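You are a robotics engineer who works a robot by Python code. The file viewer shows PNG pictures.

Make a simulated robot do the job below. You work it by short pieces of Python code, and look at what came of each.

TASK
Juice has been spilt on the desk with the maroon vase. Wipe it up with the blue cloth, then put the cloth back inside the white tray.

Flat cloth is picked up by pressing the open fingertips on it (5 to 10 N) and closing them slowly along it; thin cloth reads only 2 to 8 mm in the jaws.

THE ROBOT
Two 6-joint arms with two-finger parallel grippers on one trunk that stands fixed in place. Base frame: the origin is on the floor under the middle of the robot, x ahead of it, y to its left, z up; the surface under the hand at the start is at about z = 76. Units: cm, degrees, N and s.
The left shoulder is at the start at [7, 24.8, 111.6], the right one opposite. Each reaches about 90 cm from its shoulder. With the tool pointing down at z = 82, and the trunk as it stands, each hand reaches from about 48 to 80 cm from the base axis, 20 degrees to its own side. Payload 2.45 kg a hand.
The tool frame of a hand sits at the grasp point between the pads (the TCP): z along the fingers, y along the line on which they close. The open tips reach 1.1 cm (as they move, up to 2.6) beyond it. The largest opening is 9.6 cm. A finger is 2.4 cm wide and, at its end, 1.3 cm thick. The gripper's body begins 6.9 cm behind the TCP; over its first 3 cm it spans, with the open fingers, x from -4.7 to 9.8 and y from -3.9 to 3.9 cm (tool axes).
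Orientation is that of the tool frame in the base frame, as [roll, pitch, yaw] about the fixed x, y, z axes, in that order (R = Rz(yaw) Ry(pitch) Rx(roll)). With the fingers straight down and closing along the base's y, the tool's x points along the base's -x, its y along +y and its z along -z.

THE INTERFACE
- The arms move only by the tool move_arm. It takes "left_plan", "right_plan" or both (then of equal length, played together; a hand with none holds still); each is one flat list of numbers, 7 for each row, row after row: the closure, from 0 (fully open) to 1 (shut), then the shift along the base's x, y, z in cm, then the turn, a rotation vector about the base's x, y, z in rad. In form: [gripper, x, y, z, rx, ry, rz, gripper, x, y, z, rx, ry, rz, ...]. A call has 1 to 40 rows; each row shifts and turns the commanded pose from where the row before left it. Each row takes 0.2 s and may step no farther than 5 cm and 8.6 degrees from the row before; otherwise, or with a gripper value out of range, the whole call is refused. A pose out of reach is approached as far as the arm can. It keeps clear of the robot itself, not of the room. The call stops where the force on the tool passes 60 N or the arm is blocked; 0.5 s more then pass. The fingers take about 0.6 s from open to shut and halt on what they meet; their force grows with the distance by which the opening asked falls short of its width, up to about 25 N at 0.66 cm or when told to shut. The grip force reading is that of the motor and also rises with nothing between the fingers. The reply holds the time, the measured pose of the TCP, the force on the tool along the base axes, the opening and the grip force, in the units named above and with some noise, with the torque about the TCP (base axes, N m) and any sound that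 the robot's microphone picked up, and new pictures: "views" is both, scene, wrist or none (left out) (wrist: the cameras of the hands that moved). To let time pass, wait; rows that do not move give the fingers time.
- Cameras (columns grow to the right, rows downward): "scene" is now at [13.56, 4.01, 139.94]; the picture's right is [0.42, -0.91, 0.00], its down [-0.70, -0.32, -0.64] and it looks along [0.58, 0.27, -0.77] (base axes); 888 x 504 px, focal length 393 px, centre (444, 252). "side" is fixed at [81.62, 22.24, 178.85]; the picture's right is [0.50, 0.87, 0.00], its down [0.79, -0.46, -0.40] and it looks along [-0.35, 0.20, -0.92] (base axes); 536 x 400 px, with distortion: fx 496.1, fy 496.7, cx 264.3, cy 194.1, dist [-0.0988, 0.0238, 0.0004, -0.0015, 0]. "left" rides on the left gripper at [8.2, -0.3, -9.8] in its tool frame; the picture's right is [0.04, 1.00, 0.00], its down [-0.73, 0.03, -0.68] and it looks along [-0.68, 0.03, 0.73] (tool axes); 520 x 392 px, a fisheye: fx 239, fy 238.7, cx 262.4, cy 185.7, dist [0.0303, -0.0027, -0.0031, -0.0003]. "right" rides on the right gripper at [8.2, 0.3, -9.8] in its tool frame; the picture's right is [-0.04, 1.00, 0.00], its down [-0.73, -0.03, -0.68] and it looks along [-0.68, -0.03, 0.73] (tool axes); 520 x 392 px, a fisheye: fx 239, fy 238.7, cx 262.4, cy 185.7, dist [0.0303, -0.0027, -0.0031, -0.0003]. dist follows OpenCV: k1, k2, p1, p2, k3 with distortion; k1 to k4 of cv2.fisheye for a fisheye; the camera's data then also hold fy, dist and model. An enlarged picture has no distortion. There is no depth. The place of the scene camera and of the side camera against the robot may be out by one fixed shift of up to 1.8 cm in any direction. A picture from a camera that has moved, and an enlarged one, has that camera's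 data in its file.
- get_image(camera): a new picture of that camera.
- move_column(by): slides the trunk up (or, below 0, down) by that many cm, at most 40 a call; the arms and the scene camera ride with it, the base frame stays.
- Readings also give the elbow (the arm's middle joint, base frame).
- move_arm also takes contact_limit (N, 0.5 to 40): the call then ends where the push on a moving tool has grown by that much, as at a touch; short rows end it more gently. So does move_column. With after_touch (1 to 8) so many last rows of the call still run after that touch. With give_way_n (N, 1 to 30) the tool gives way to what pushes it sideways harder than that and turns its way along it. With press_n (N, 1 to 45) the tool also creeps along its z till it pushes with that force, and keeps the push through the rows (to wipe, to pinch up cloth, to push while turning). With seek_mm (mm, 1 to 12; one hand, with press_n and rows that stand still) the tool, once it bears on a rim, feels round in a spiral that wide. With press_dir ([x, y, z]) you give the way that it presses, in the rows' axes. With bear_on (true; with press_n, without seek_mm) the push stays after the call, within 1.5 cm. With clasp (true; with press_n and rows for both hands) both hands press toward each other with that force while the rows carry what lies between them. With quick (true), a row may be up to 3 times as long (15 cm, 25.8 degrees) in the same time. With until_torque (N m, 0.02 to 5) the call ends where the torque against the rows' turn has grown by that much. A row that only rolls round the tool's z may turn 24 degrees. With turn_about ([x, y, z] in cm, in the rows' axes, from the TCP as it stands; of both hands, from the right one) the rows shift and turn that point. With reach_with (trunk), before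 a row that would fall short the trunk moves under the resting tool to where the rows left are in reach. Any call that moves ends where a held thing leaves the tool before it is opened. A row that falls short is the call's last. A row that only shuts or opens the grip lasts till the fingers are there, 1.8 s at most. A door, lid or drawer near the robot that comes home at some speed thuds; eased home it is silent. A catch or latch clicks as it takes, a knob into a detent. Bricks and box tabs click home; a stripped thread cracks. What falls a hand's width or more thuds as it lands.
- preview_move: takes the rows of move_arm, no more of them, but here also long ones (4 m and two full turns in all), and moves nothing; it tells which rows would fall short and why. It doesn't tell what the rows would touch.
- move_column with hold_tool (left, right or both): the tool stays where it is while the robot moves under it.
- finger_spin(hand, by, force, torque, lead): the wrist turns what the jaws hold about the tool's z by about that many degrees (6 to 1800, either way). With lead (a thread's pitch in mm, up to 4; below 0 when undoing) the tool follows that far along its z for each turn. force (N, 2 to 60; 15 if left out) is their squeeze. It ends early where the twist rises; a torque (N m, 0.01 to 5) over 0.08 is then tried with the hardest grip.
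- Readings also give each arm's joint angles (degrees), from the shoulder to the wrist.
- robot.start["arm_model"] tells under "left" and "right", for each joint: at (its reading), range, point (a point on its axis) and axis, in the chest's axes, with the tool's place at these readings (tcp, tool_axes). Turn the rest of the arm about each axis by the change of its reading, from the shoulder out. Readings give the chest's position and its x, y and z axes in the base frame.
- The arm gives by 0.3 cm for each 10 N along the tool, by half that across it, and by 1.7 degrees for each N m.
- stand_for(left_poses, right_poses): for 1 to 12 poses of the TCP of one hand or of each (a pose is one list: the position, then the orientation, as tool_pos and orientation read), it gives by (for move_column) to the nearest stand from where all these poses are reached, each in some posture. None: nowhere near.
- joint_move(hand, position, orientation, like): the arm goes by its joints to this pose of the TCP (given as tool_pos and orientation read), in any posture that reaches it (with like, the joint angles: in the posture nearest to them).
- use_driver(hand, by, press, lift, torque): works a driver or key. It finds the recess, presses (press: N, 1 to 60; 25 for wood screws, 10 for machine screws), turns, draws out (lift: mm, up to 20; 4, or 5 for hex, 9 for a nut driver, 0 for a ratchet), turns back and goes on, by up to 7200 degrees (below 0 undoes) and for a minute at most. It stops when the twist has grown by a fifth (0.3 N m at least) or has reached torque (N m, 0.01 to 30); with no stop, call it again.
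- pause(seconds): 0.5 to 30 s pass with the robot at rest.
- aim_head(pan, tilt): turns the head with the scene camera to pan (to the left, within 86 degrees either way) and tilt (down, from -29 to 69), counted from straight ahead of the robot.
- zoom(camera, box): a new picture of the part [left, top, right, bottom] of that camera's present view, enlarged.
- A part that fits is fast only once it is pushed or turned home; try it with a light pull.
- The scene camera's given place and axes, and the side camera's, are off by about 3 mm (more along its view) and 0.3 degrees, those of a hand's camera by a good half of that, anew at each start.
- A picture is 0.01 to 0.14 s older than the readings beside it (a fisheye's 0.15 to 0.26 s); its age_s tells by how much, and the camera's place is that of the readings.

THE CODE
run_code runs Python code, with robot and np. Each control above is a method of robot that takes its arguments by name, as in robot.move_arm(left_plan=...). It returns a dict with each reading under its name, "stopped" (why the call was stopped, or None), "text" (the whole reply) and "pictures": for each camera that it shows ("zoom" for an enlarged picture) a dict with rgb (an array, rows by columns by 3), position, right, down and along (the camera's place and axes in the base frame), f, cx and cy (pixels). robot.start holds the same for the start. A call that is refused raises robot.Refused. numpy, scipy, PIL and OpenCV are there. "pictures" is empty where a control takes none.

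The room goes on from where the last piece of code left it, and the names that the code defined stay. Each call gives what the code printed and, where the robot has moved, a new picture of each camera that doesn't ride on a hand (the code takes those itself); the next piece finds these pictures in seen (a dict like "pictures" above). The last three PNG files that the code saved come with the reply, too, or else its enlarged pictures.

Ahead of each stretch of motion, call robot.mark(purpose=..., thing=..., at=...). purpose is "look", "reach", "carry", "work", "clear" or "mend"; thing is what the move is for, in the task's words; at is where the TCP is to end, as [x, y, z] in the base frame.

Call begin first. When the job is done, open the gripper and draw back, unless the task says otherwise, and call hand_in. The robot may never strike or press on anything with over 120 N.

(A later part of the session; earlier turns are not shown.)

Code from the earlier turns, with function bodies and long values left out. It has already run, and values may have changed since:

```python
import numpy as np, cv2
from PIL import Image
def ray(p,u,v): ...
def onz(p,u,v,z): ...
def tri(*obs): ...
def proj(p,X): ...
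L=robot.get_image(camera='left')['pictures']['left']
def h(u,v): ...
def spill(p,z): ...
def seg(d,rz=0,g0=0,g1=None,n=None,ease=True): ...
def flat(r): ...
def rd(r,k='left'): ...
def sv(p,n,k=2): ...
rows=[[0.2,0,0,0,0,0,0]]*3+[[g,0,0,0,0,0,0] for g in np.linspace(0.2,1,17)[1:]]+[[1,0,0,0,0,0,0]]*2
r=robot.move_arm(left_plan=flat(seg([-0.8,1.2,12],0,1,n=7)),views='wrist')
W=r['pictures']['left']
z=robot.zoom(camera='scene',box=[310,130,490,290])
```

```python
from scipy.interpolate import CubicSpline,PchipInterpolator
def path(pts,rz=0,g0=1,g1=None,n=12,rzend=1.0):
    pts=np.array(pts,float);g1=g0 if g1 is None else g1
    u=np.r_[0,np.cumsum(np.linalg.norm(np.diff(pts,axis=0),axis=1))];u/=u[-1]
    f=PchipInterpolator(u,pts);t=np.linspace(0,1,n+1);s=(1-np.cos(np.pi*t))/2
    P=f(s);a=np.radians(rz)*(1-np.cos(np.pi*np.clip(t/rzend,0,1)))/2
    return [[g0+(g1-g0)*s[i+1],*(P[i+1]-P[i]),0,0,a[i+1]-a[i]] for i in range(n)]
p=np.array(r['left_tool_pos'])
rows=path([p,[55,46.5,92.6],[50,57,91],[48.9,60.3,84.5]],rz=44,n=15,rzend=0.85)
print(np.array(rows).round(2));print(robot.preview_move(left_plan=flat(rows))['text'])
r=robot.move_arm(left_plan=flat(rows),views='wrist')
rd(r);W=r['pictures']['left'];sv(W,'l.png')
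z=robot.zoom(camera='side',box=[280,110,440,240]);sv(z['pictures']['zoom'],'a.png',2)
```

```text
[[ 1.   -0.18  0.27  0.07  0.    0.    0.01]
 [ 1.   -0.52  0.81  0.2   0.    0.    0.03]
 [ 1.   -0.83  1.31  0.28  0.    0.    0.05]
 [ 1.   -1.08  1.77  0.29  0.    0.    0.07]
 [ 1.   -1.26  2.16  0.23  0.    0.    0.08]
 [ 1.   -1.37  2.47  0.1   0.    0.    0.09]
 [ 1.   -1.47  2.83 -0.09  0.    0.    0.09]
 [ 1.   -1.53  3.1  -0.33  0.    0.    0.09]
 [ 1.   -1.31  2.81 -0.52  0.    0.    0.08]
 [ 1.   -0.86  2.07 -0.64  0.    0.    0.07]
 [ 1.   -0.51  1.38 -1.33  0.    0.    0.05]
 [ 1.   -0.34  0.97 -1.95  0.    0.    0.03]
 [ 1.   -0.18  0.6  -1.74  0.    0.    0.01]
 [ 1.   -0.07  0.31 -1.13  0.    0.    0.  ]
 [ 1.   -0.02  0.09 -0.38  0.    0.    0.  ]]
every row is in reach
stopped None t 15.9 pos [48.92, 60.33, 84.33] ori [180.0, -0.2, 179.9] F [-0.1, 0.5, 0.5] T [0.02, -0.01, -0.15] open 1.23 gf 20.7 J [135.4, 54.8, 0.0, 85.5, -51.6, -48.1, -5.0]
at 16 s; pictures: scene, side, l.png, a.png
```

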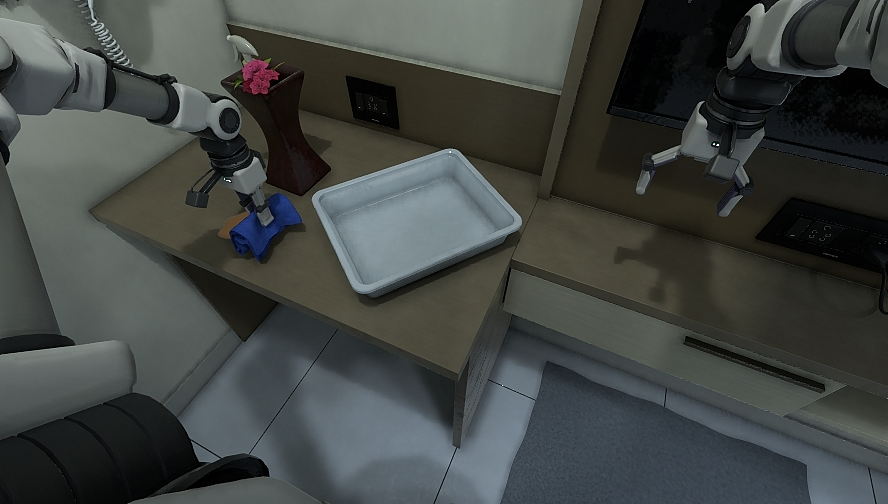

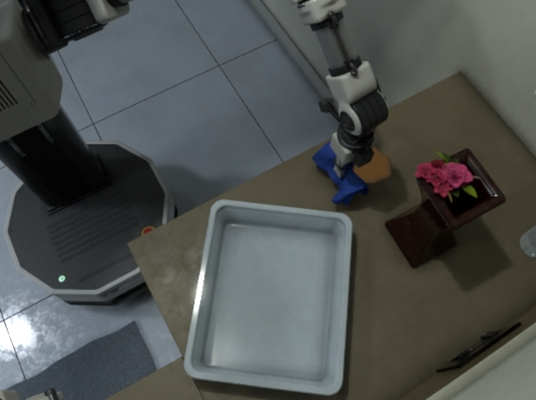

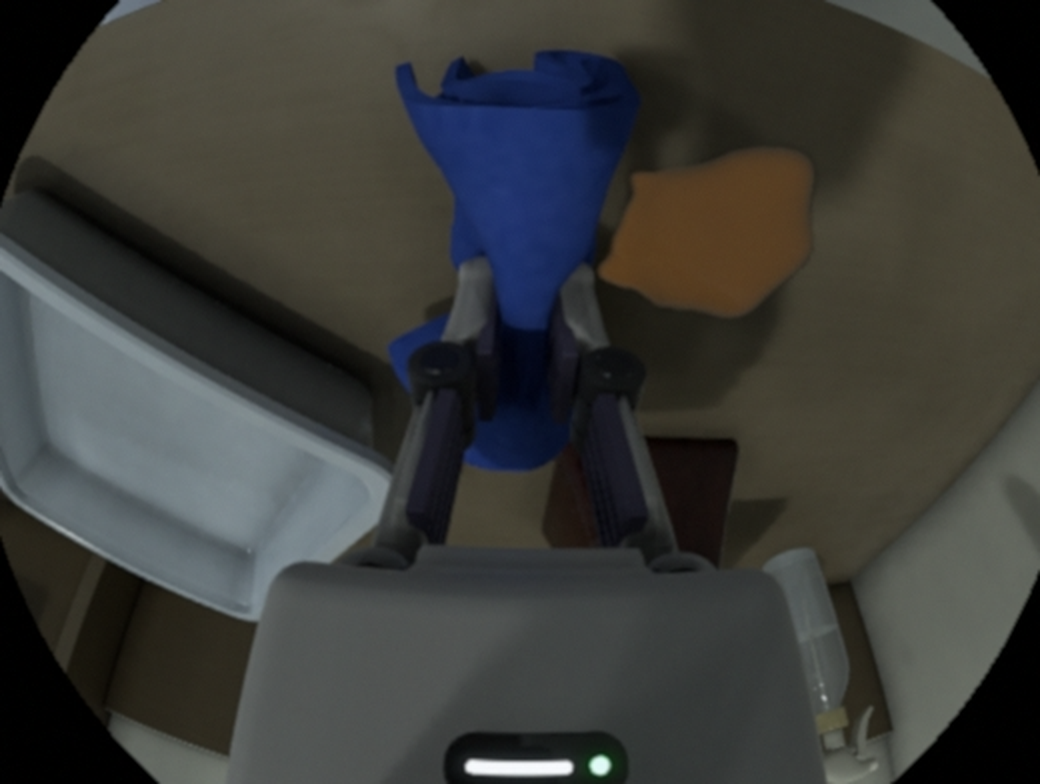

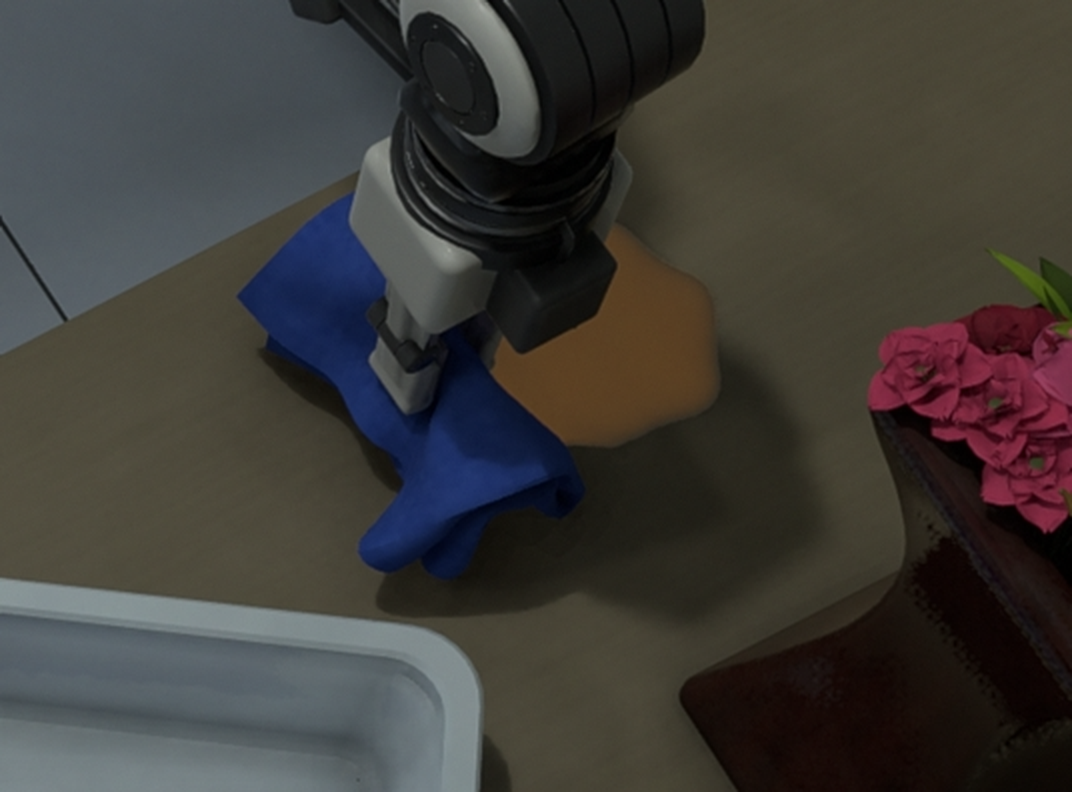

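```python
out=[(633,174),(690,168),(750,148),(805,152),(813,245),(735,317),(660,305),(600,272)]
print(np.array([onz(W,*h(u,v),75.9) for u,v in out]).round(1))
print(tri((W,*h(633,174)),(L,*h(699,172))),tri((W,*h(600,272)),(L,*h(678,226))),onz(W,*h(736,440),76.1))
robot.mark(purpose='work',thing='juice spill, with the blue cloth',at=[49.0,61.2,79.3])
rows=[[1,0.01,0.08,-0.5,0,0,0]]*13
r=robot.move_arm(left_plan=flat(rows),contact_limit=5,views='wrist')
rd(r);W=r['pictures']['left'];sv(W,'l.png')
z=robot.zoom(camera='scene',box=[190,170,340,290]);sv(z['pictures']['zoom'],'a.png',1)
```

```text
[[46.8 64.7 75.9]
 [46.2 67.  75.9]
 [45.  69.4 75.9]
 [44.7 72.  75.9]
 [49.  74.  75.9]
 [53.5 71.1 75.9]
 [53.1 67.  75.9]
 [51.4 63.9 75.9]]
(array([46.65, 64.61, 76.04]), [0.06, 0.06]) (array([51.65, 63.94, 75.64]), [0.05, 0.05]) [62.91555587 74.48914444 76.1       ]
stopped stopped in row 10 (left hand): the force on the tool changed by as much as was asked; the commanded pose now lies on the row's line, as far along as the tool got t 18.4 pos [49.04, 60.99, 80.26] ori [179.8, 0.0, -179.9] F [-0.7, 0.6, 3.2] T [0.01, 0.02, -0.08] open 1.23 gf 19.4 J [127.6, 53.3, 0.0, 82.5, -46.7, -42.2, -8.6]
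at 18 s; pictures: scene, side, l.png, a.png
```

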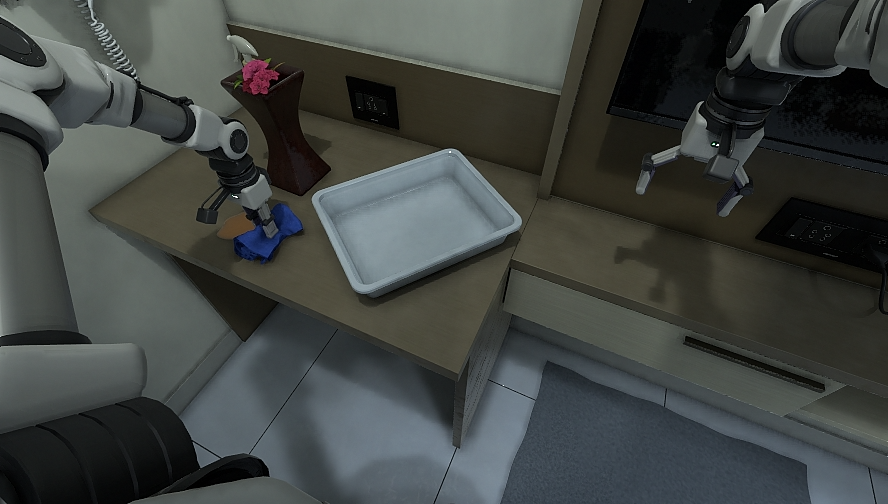

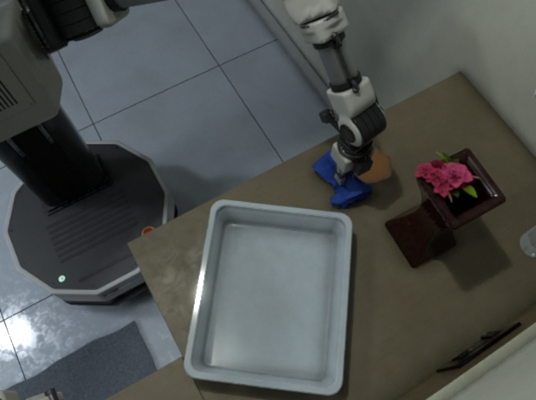

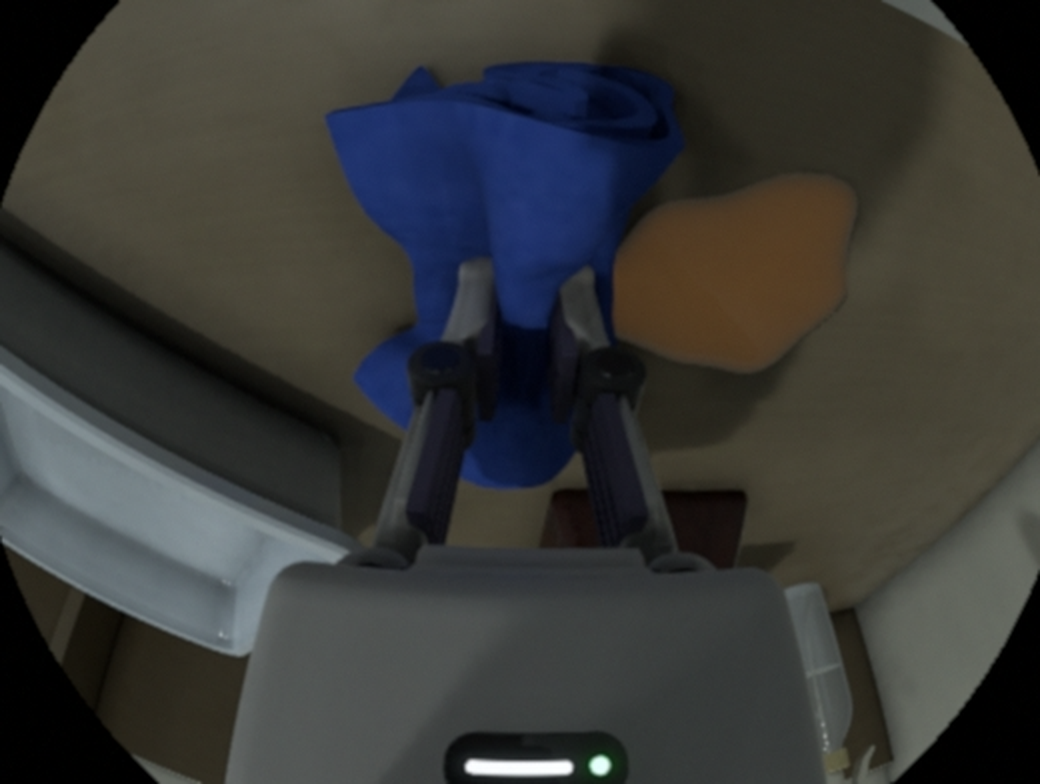

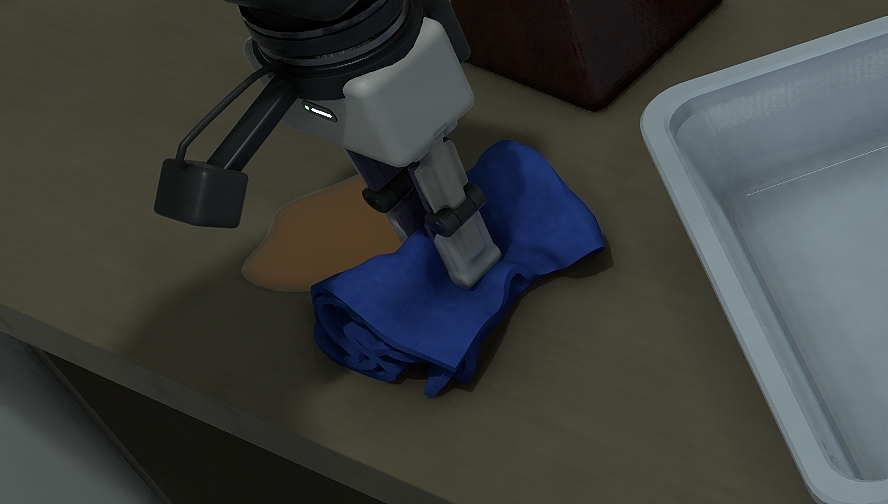

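```python
robot.mark(purpose='work',thing='juice spill, with the blue cloth',at=[49.0,76.3,80.0])
def stroke(d,n):
    w=np.ones(n);w[0]=w[-1]=0.35;w[1]=w[-2]=0.75;w/=w.sum()
    return [[1,d[0]*x,d[1]*x,0,0,0,0] for x in w]
rows=[[1,0,0,0,0,0,0]]+stroke([0,15.3],22)
pv=robot.preview_move(left_plan=flat(rows))['text'];print(pv)
if 'every row' in pv:
    r=robot.move_arm(left_plan=flat(rows),press_n=6,views='wrist')
    rd(r);W=r['pictures']['left'];sv(W,'l.png')
    z=robot.zoom(camera='scene',box=[160,160,330,290]);sv(z['pictures']['zoom'],'a.png',1)
    z=robot.zoom(camera='side',box=[290,100,450,230]);sv(z['pictures']['zoom'],'b.png',2)
```

```text
every row is in reach
stopped None t 23.4 pos [49.1, 76.01, 80.03] ori [-179.7, 0.1, -179.9] F [0.3, -3.4, 6.8] T [-0.16, 0.01, -0.04] open 1.23 gf 20.8 J [103.5, 53.4, 0.0, 38.6, -12.2, -60.1, -46.4]
at 23 s; pictures: scene, side, l.png, a.png, b.png
```

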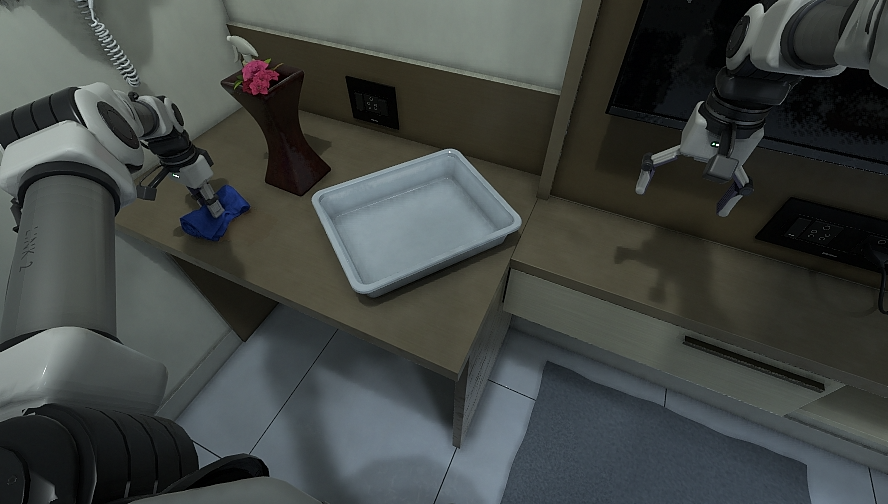

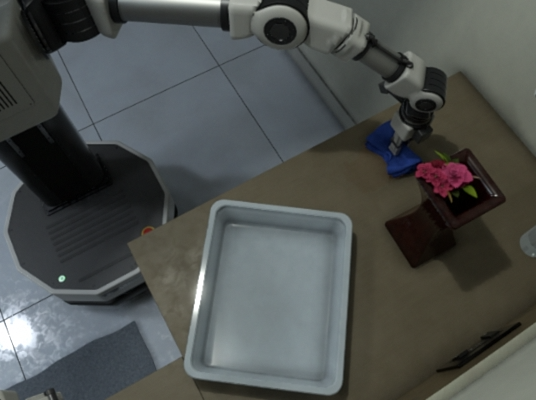

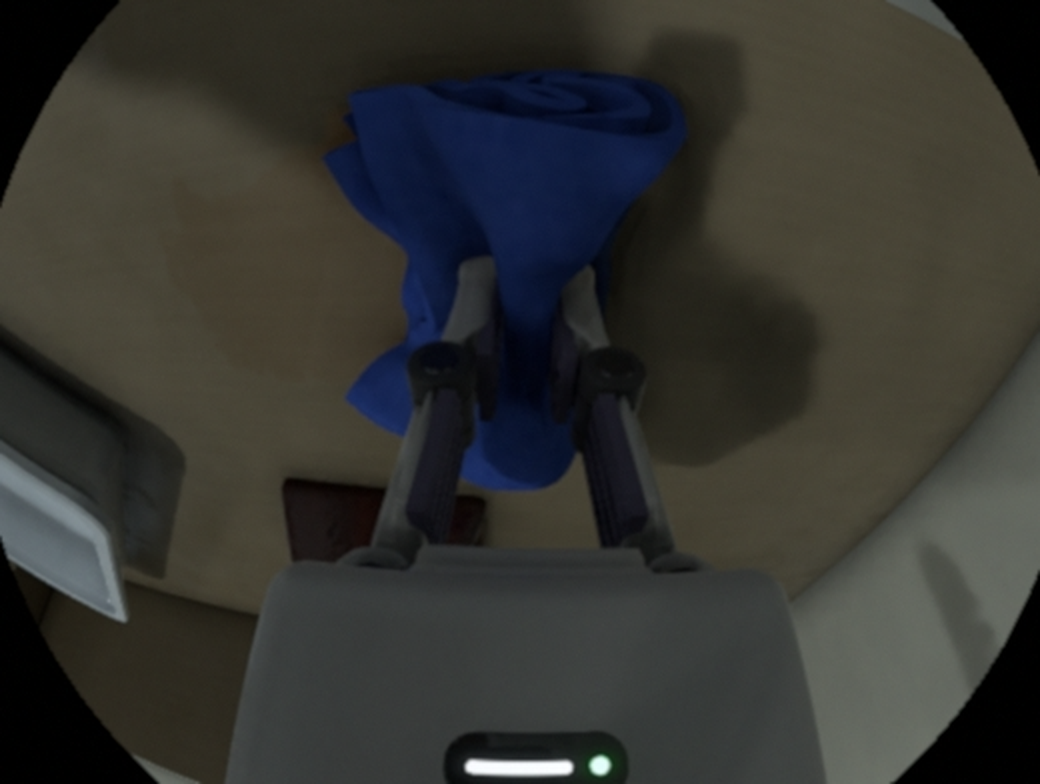

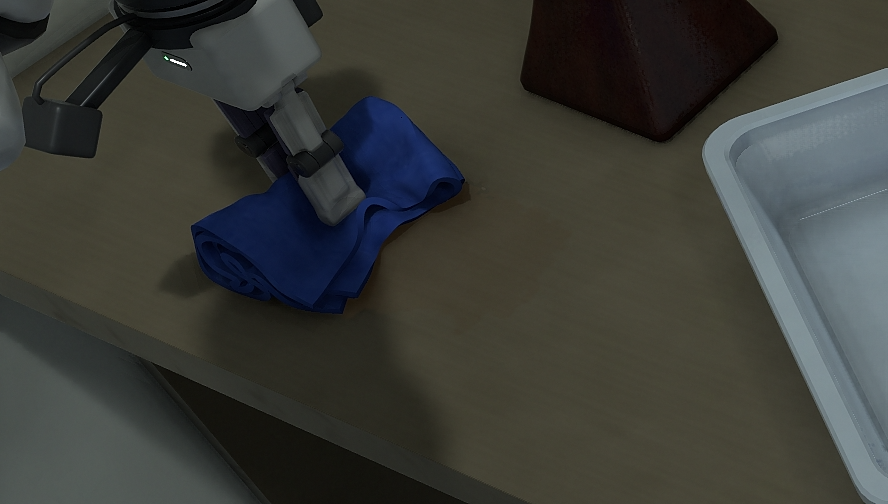

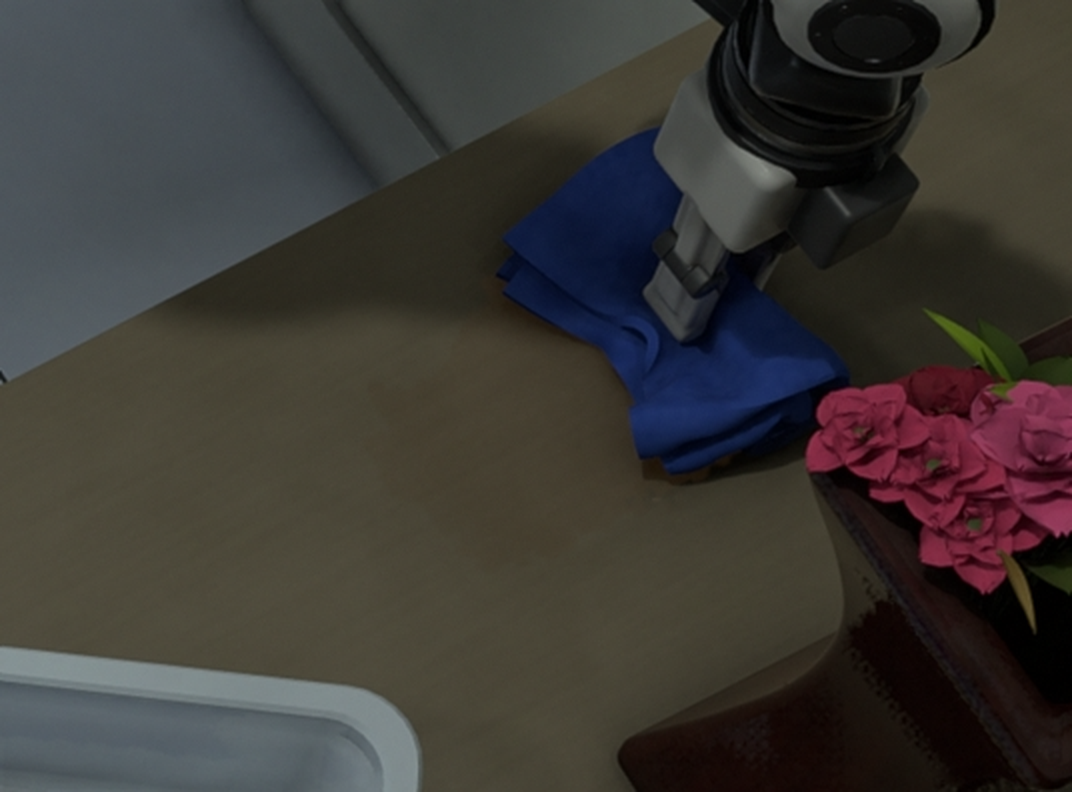

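```python
def projN(p,X):
    X=X-p['position'];c=np.stack([X@p['right'],X@p['down'],X@p['along']],-1)
    if p.get('model')=='fisheye':
        K=np.array([[p['f'],0,p['cx']],[0,p['fy'],p['cy']],[0,0,1]])
        return cv2.fisheye.projectPoints(c.reshape(-1,1,3),np.zeros(3),np.zeros(3),K,np.array(p['dist'],float))[0].reshape(*c.shape[:-1],2)
    return np.stack([p['cx']+p['f']*c[...,0]/c[...,2],p['cy']+p['f']*c[...,1]/c[...,2]],-1)
def top(p,fixed=True,k=14):
    xs=np.arange(64,36,-1/k);ys=np.arange(88,52,-1/k)
    Y,Xx=np.meshgrid(ys,xs);G=np.stack([Xx,Y,np.full_like(Xx,75.85)],-1)
    if fixed:G=G-np.array([-0.1,-0.3,-1.3])
    uv=projN(p,G).astype(np.float32)
    im=cv2.remap(p['rgb'],uv[...,0],uv[...,1],cv2.INTER_LINEAR)
    f=cv2.GaussianBlur(im.astype(np.float32),(0,0),2)
    q=(f[...,0]-f[...,1])/(f[...,0]+f[...,1]+1);med=np.median(q[im.sum(-1)>60])
    e=np.clip(100+(q-med)*2500,0,255).astype(np.uint8);e=np.dstack([e]*3)
    o=[np.clip(im*2.0,0,255).astype(np.uint8),e]
    for a in o:
        for x in range(40,64,5): cv2.putText(a,str(x),(0,int((64-x)*k)+4),0,.4,(255,255,0));cv2.line(a,(20,int((64-x)*k)),(30,int((64-x)*k)),(255,255,0))
        for y in range(55,88,5): cv2.putText(a,str(y),(int((88-y)*k)-8,10),0,.4,(255,255,0));cv2.line(a,(int((88-y)*k),12),(int((88-y)*k),22),(255,255,0))
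    return np.vstack(o)
def survey(W=None):
    a=robot.zoom(camera='scene',box=[160,160,330,290])['pictures']['zoom']
    b=robot.zoom(camera='side',box=[290,100,450,230])['pictures']['zoom']
    t=[top(a),top(b)]+([top(W,False)] if W is not None else [])
    Image.fromarray(np.hstack(t)).save('top.png');return a,b
a,b=survey(W)
```

```text
at 23 s; pictures: top.png
```

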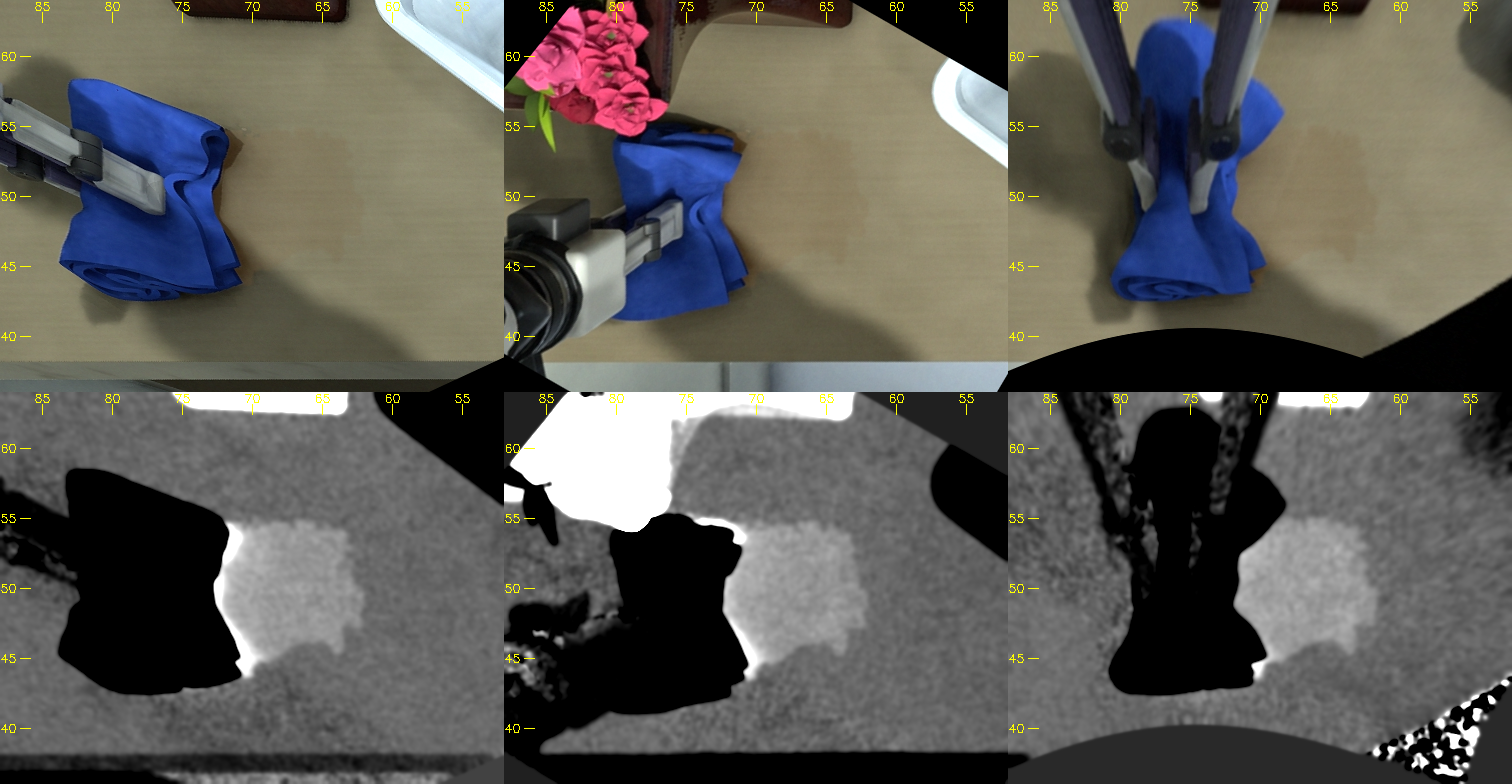

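```python
robot.mark(purpose='work',thing='juice spill, with the blue cloth',at=[50.2,60.0,80.0])
rows=stroke([0,-16.2],22)
for i,dx in enumerate((0.3,0.4,0.3,0.1)): rows[i][1]=dx
r=robot.move_arm(left_plan=flat(rows),press_n=6,views='wrist')
rd(r);W=r['pictures']['left'];sv(W,'l.png')
a,b=survey(W)
```

```text
stopped None t 28.2 pos [50.07, 60.13, 79.65] ori [179.6, 0.2, -179.9] F [0.2, 2.9, 5.1] T [0.07, 0.0, -0.08] open 1.23 gf 19.5 J [124.8, 50.6, 0.0, 81.4, -43.1, -40.3, -9.6]
at 28 s; pictures: scene, side, l.png, top.png
```

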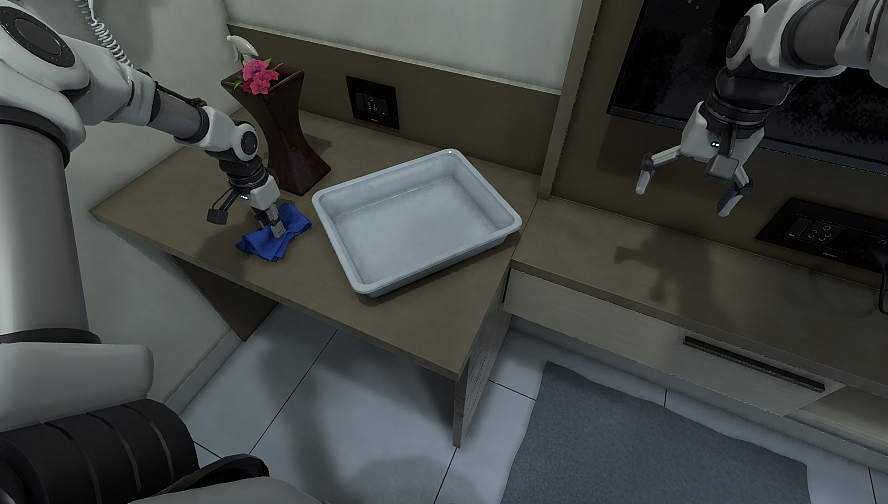

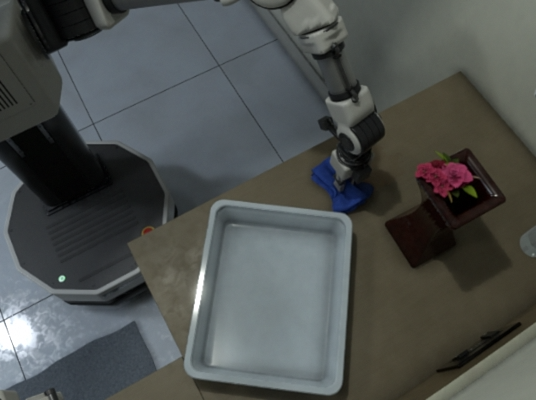

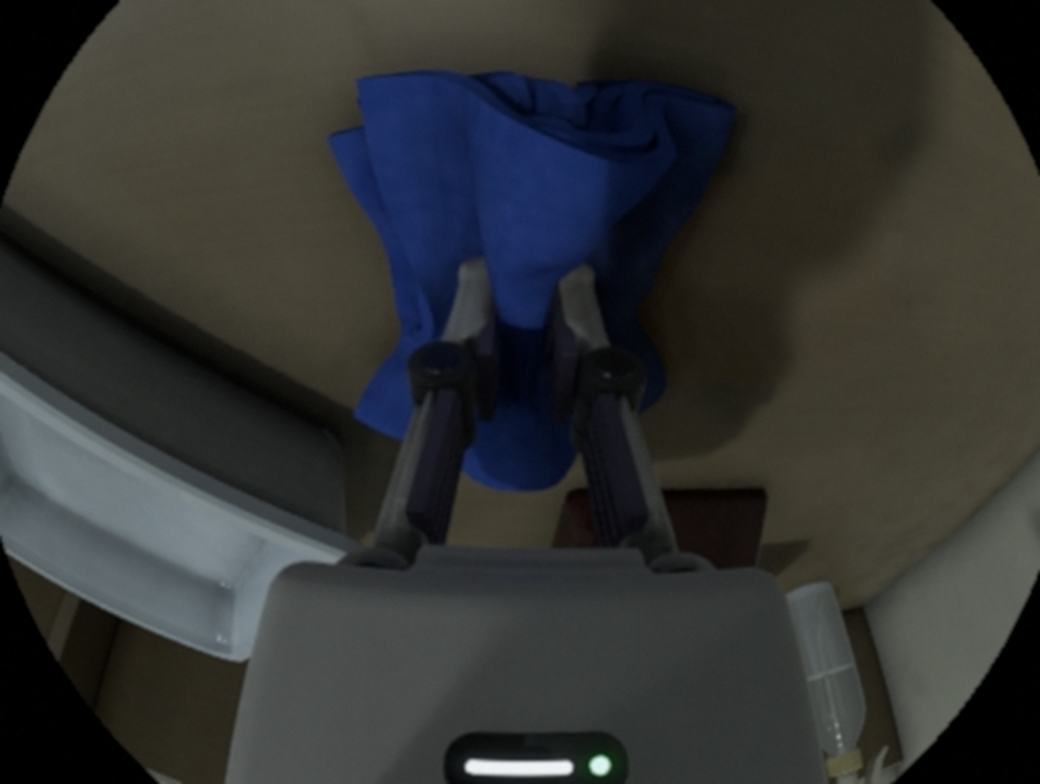

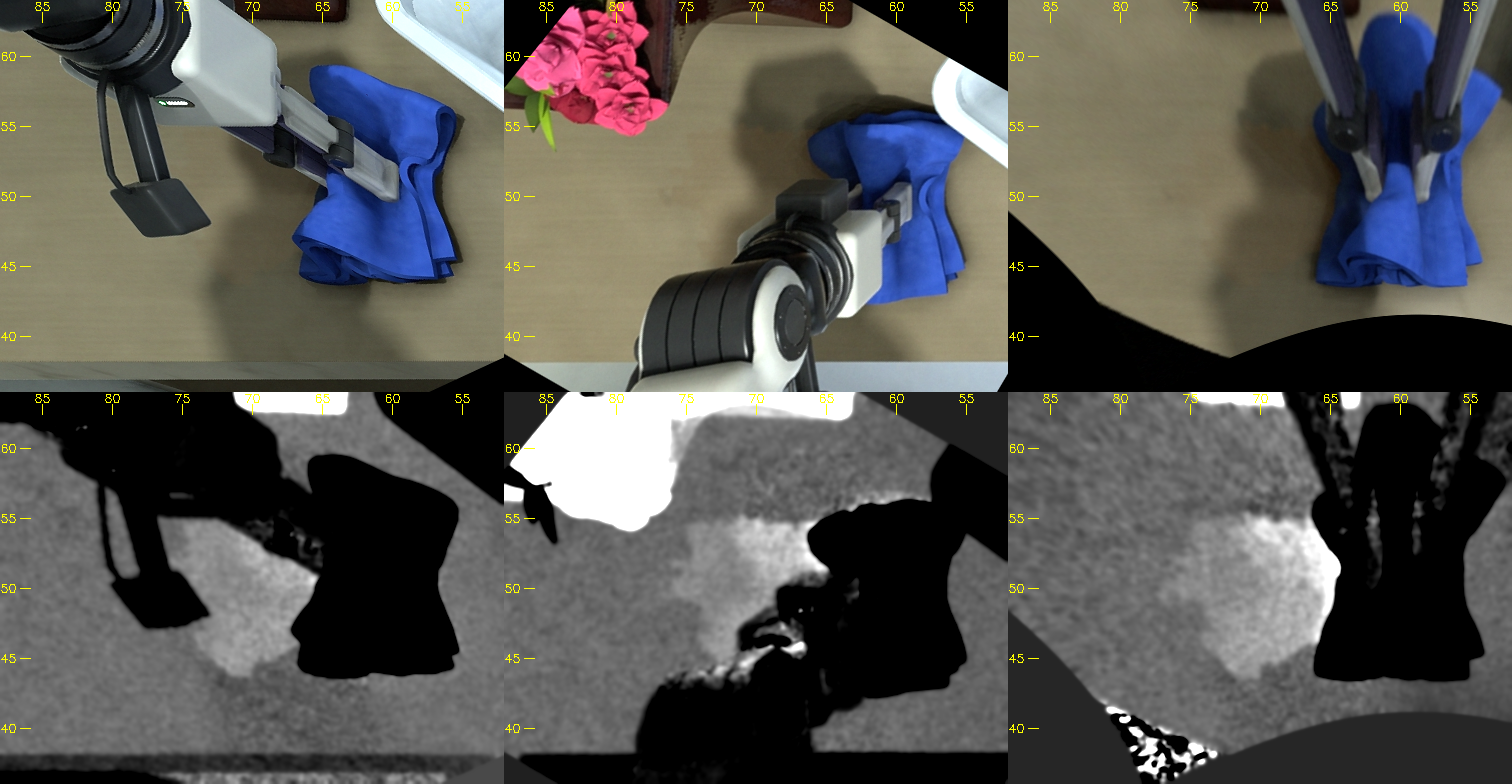

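```python
def red(p,box,fixed=True):
    xs=np.arange(box[0],box[1],.1);ys=np.arange(box[2],box[3],.1)
    Y,Xx=np.meshgrid(ys,xs);G=np.stack([Xx,Y,np.full_like(Xx,75.85)],-1)
    if fixed:G=G-np.array([-0.1,-0.3,-1.3])
    uv=projN(p,G).astype(np.float32)
    f=cv2.remap(p['rgb'],uv[...,0],uv[...,1],cv2.INTER_LINEAR).reshape(-1,3).mean(0)
    return round(float((f[0]-f[1])/(f[0]+f[1])*1000),1)
for nm,bx in (('mid',(47,52,67,70)),('far',(47,52,72,74)),('clean',(45,52,80,83))): print(nm,red(W,bx,False))
robot.mark(purpose='work',thing='juice spill, with the blue cloth',at=[49.0,76.8,79.6])
rows=stroke([0,16.8],20)
for i,dx in enumerate((-0.1,-0.2,-0.3,-0.3,-0.2,-0.1)): rows[i+1][1]=dx
pv=robot.preview_move(left_plan=flat(rows))['text'];print(pv)
if 'every row' in pv:
    r=robot.move_arm(left_plan=flat(rows),press_n=9,views='wrist')
    rd(r);W=r['pictures']['left'];sv(W,'l.png')
    a,b=survey(W)
    for nm,bx in (('near',(47,52,64,66)),('mid',(47,52,67,70)),('clean',(44,48,54,57))): print(nm,red(W,bx,False),red(a,bx),red(b,bx))
```

```text
mid 54.2
far 39.6
clean 26.2
every row is in reach
stopped None t 32.5 pos [49.1, 76.68, 79.44] ori [-179.8, 0.1, -179.9] F [-0.7, -3.8, 9.8] T [-0.15, 0.0, -0.12] open 1.23 gf 19.9 J [100.5, 53.1, 0.0, 35.3, -9.2, -61.4, -48.1]
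near 34.3 20.8 34.9
mid 34.1 21.8 35.2
clean 23.4 15.3 28.0
at 32 s; pictures: scene, side, l.png, top.png
```

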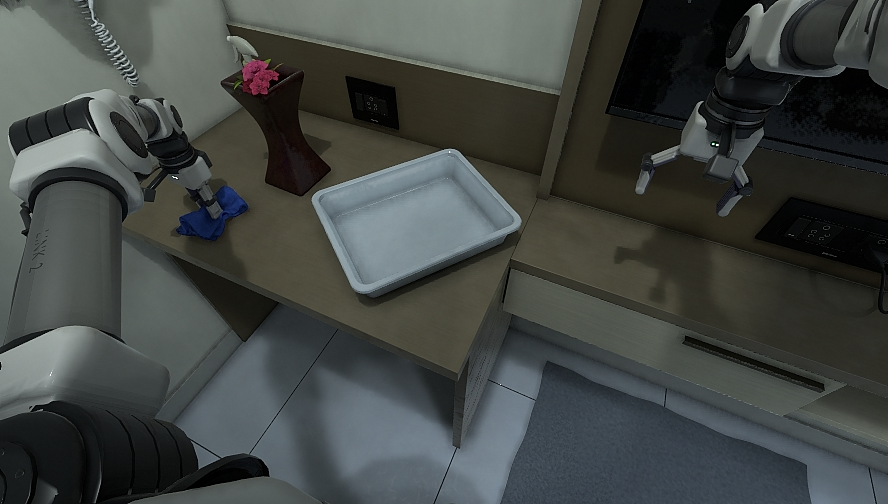

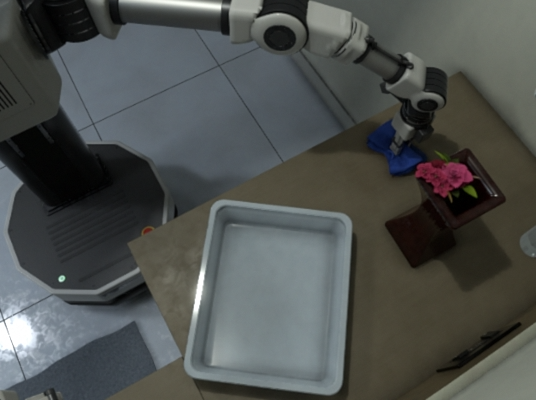

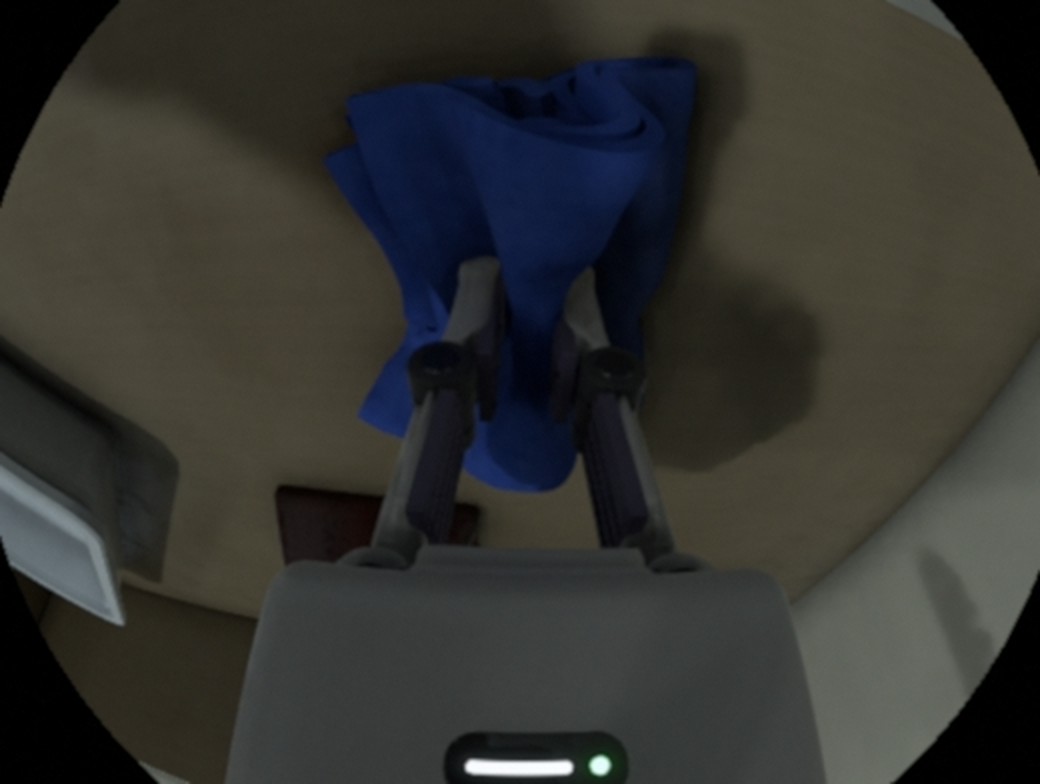

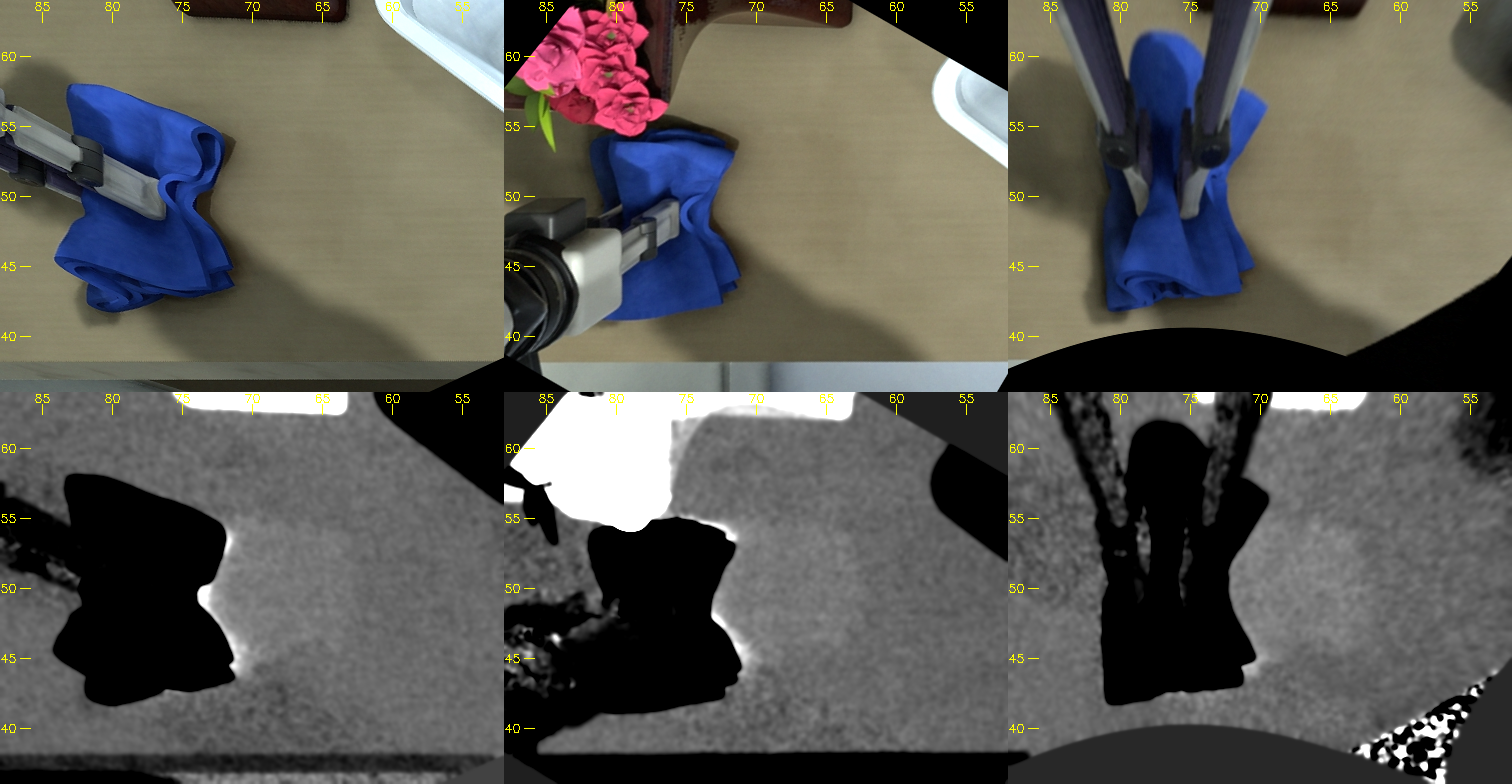

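```python
robot.mark(purpose='work',thing='juice spill, with the blue cloth',at=[49.1,59.3,79.4])
rows=stroke([0,-17.6],22)
r=robot.move_arm(left_plan=flat(rows),press_n=9,views='wrist')
rd(r);W=r['pictures']['left'];sv(W,'l.png')
a,b=survey(W)
for nm,bx in (('mid',(47,52,67,70)),('far',(47,52,72,74)),('clean',(45,52,80,83)),('clean shadow',(39,42,67,70))): print(nm,red(W,bx,False),red(a,bx),red(b,bx))
```

```text
stopped None t 37.2 pos [48.83, 59.34, 79.68] ori [179.5, 0.2, -179.9] F [0.3, 3.8, 8.7] T [0.12, 0.01, -0.08] open 1.23 gf 19.3 J [126.9, 52.2, 0.0, 85.2, -48.4, -39.6, -5.1]
mid 29.7 11.7 29.3
far 29.6 9.1 31.5
clean 24.6 14.7 29.1
clean shadow 21.7 7.6 -20.6
at 37 s; pictures: scene, side, l.png, top.png
```

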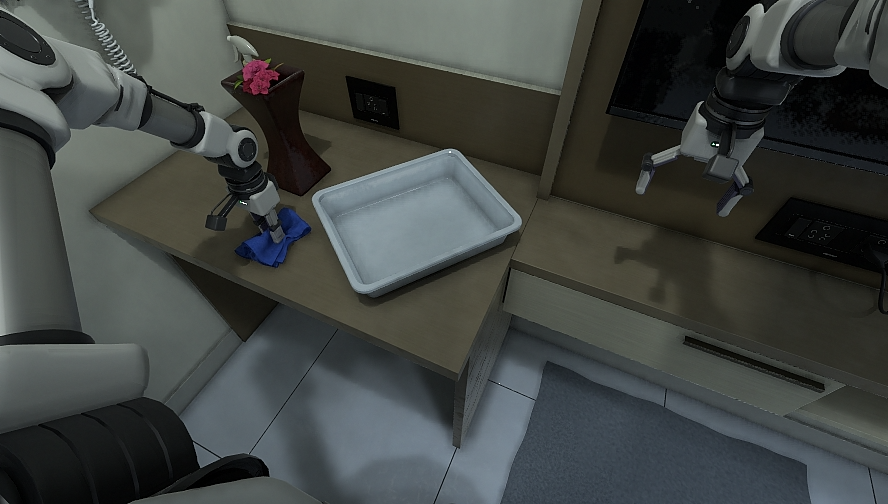

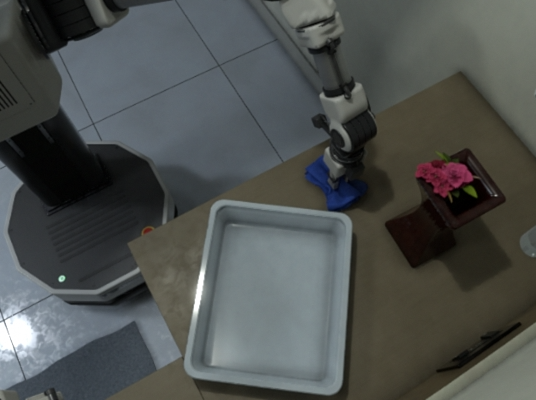

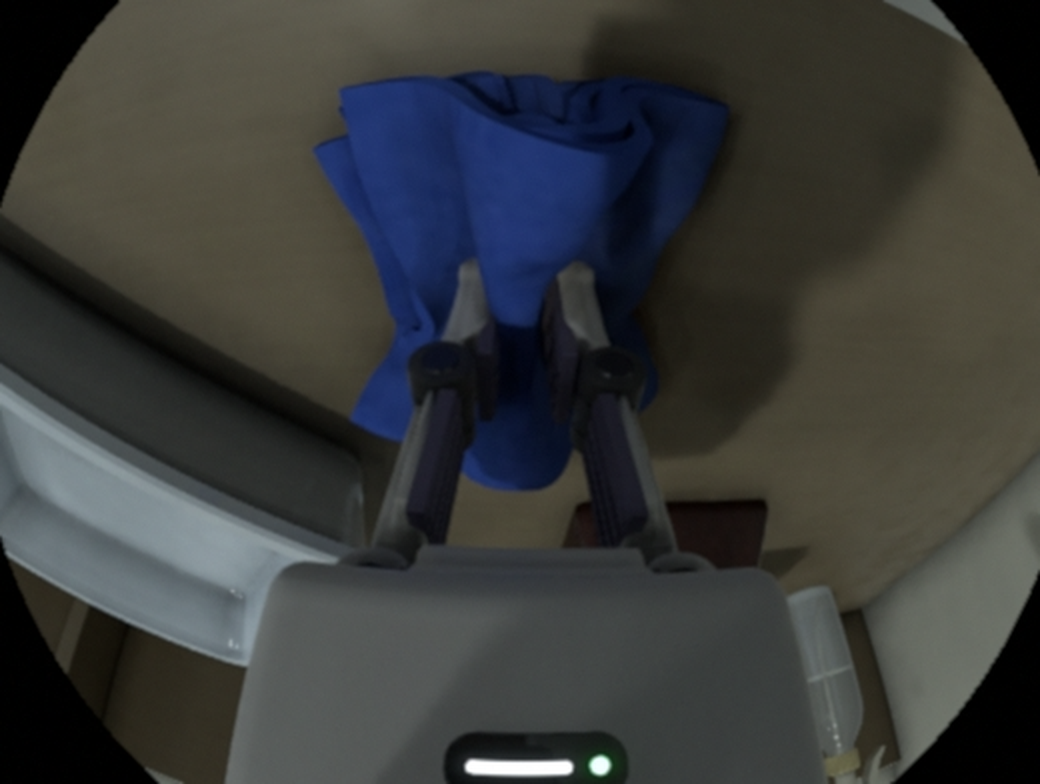

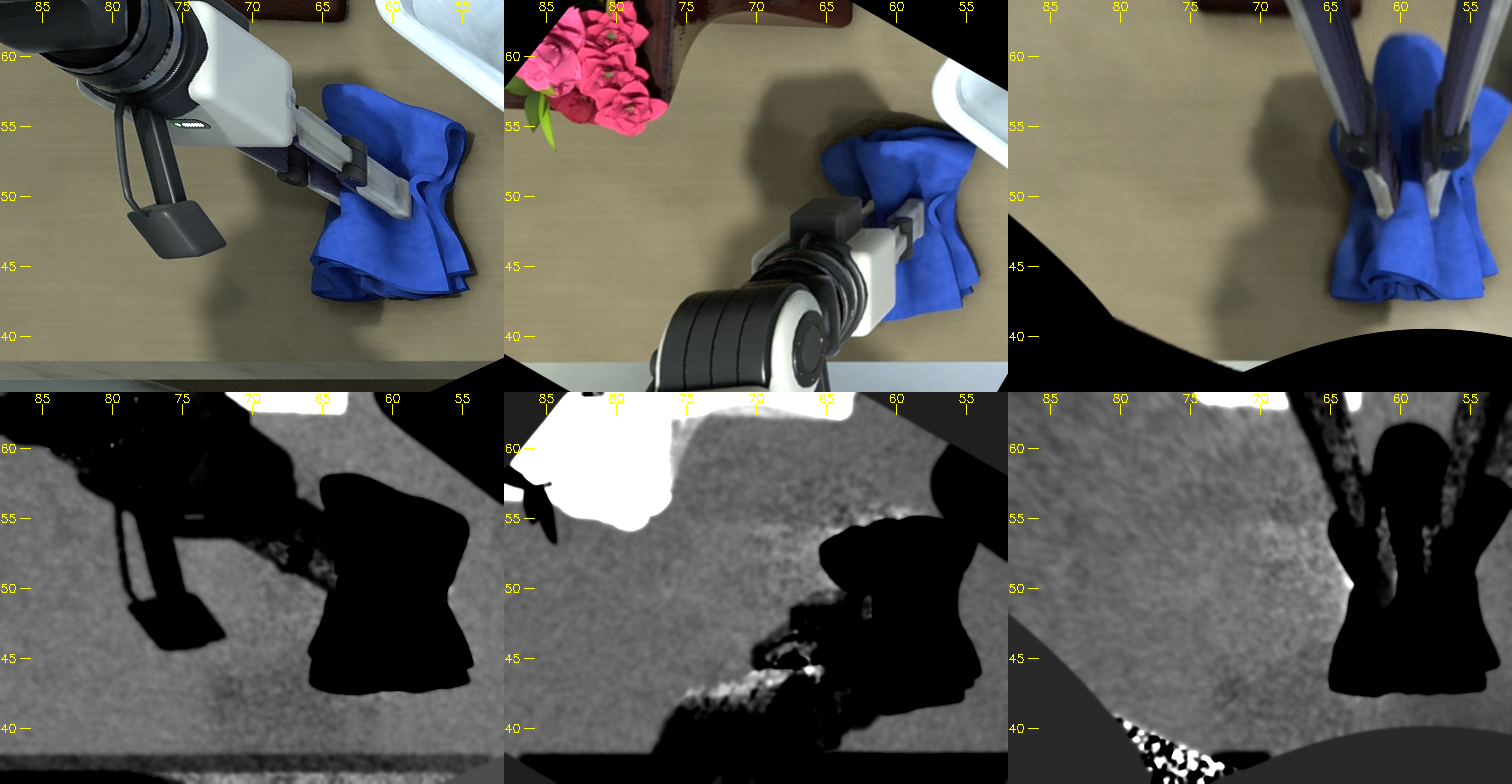

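```python
def avg(fn,n=8):
    ps=[fn() for _ in range(n)];p=dict(ps[0]);p['rgb']=np.mean([q['rgb'].astype(np.float32) for q in ps],0).astype(np.float32);return p
Wa=avg(lambda:robot.get_image(camera='left')['pictures']['left'])
ba=avg(lambda:robot.zoom(camera='side',box=[290,100,450,230])['pictures']['zoom'],6)
Image.fromarray(np.hstack([top(ba,True,20),top(Wa,False,20)])).save('top.png')
for x in range(41,60,2): print(x,[red(Wa,(x-1,x+1,y-1,y+1),False) for y in (67,69,71,73,75,77,79)])
```

```text
41 [22.6, 22.5, 22.4, 24.2, 27.1, 27.1, 27.4]
43 [22.1, 22.6, 20.5, 23.8, 27.1, 27.3, 26.8]
45 [25.3, 27.3, 27.4, 26.6, 27.5, 27.7, 27.2]
47 [32.7, 31.1, 30.0, 29.7, 26.7, 26.4, 25.8]
49 [32.1, 30.1, 30.8, 30.0, 28.7, 29.0, 26.8]
51 [33.6, 29.5, 29.6, 31.3, 30.2, 28.6, 27.4]
53 [36.5, 33.3, 30.7, 29.4, 27.2, 27.1, 26.4]
55 [30.3, 30.1, 27.8, 26.9, 25.7, 25.5, 25.5]
57 [28.7, 27.0, 26.6, 25.8, 25.6, 26.4, 25.5]
59 [27.1, 29.1, 26.5, 28.0, 27.0, 26.2, 24.3]
at 37 s; pictures: top.png
```

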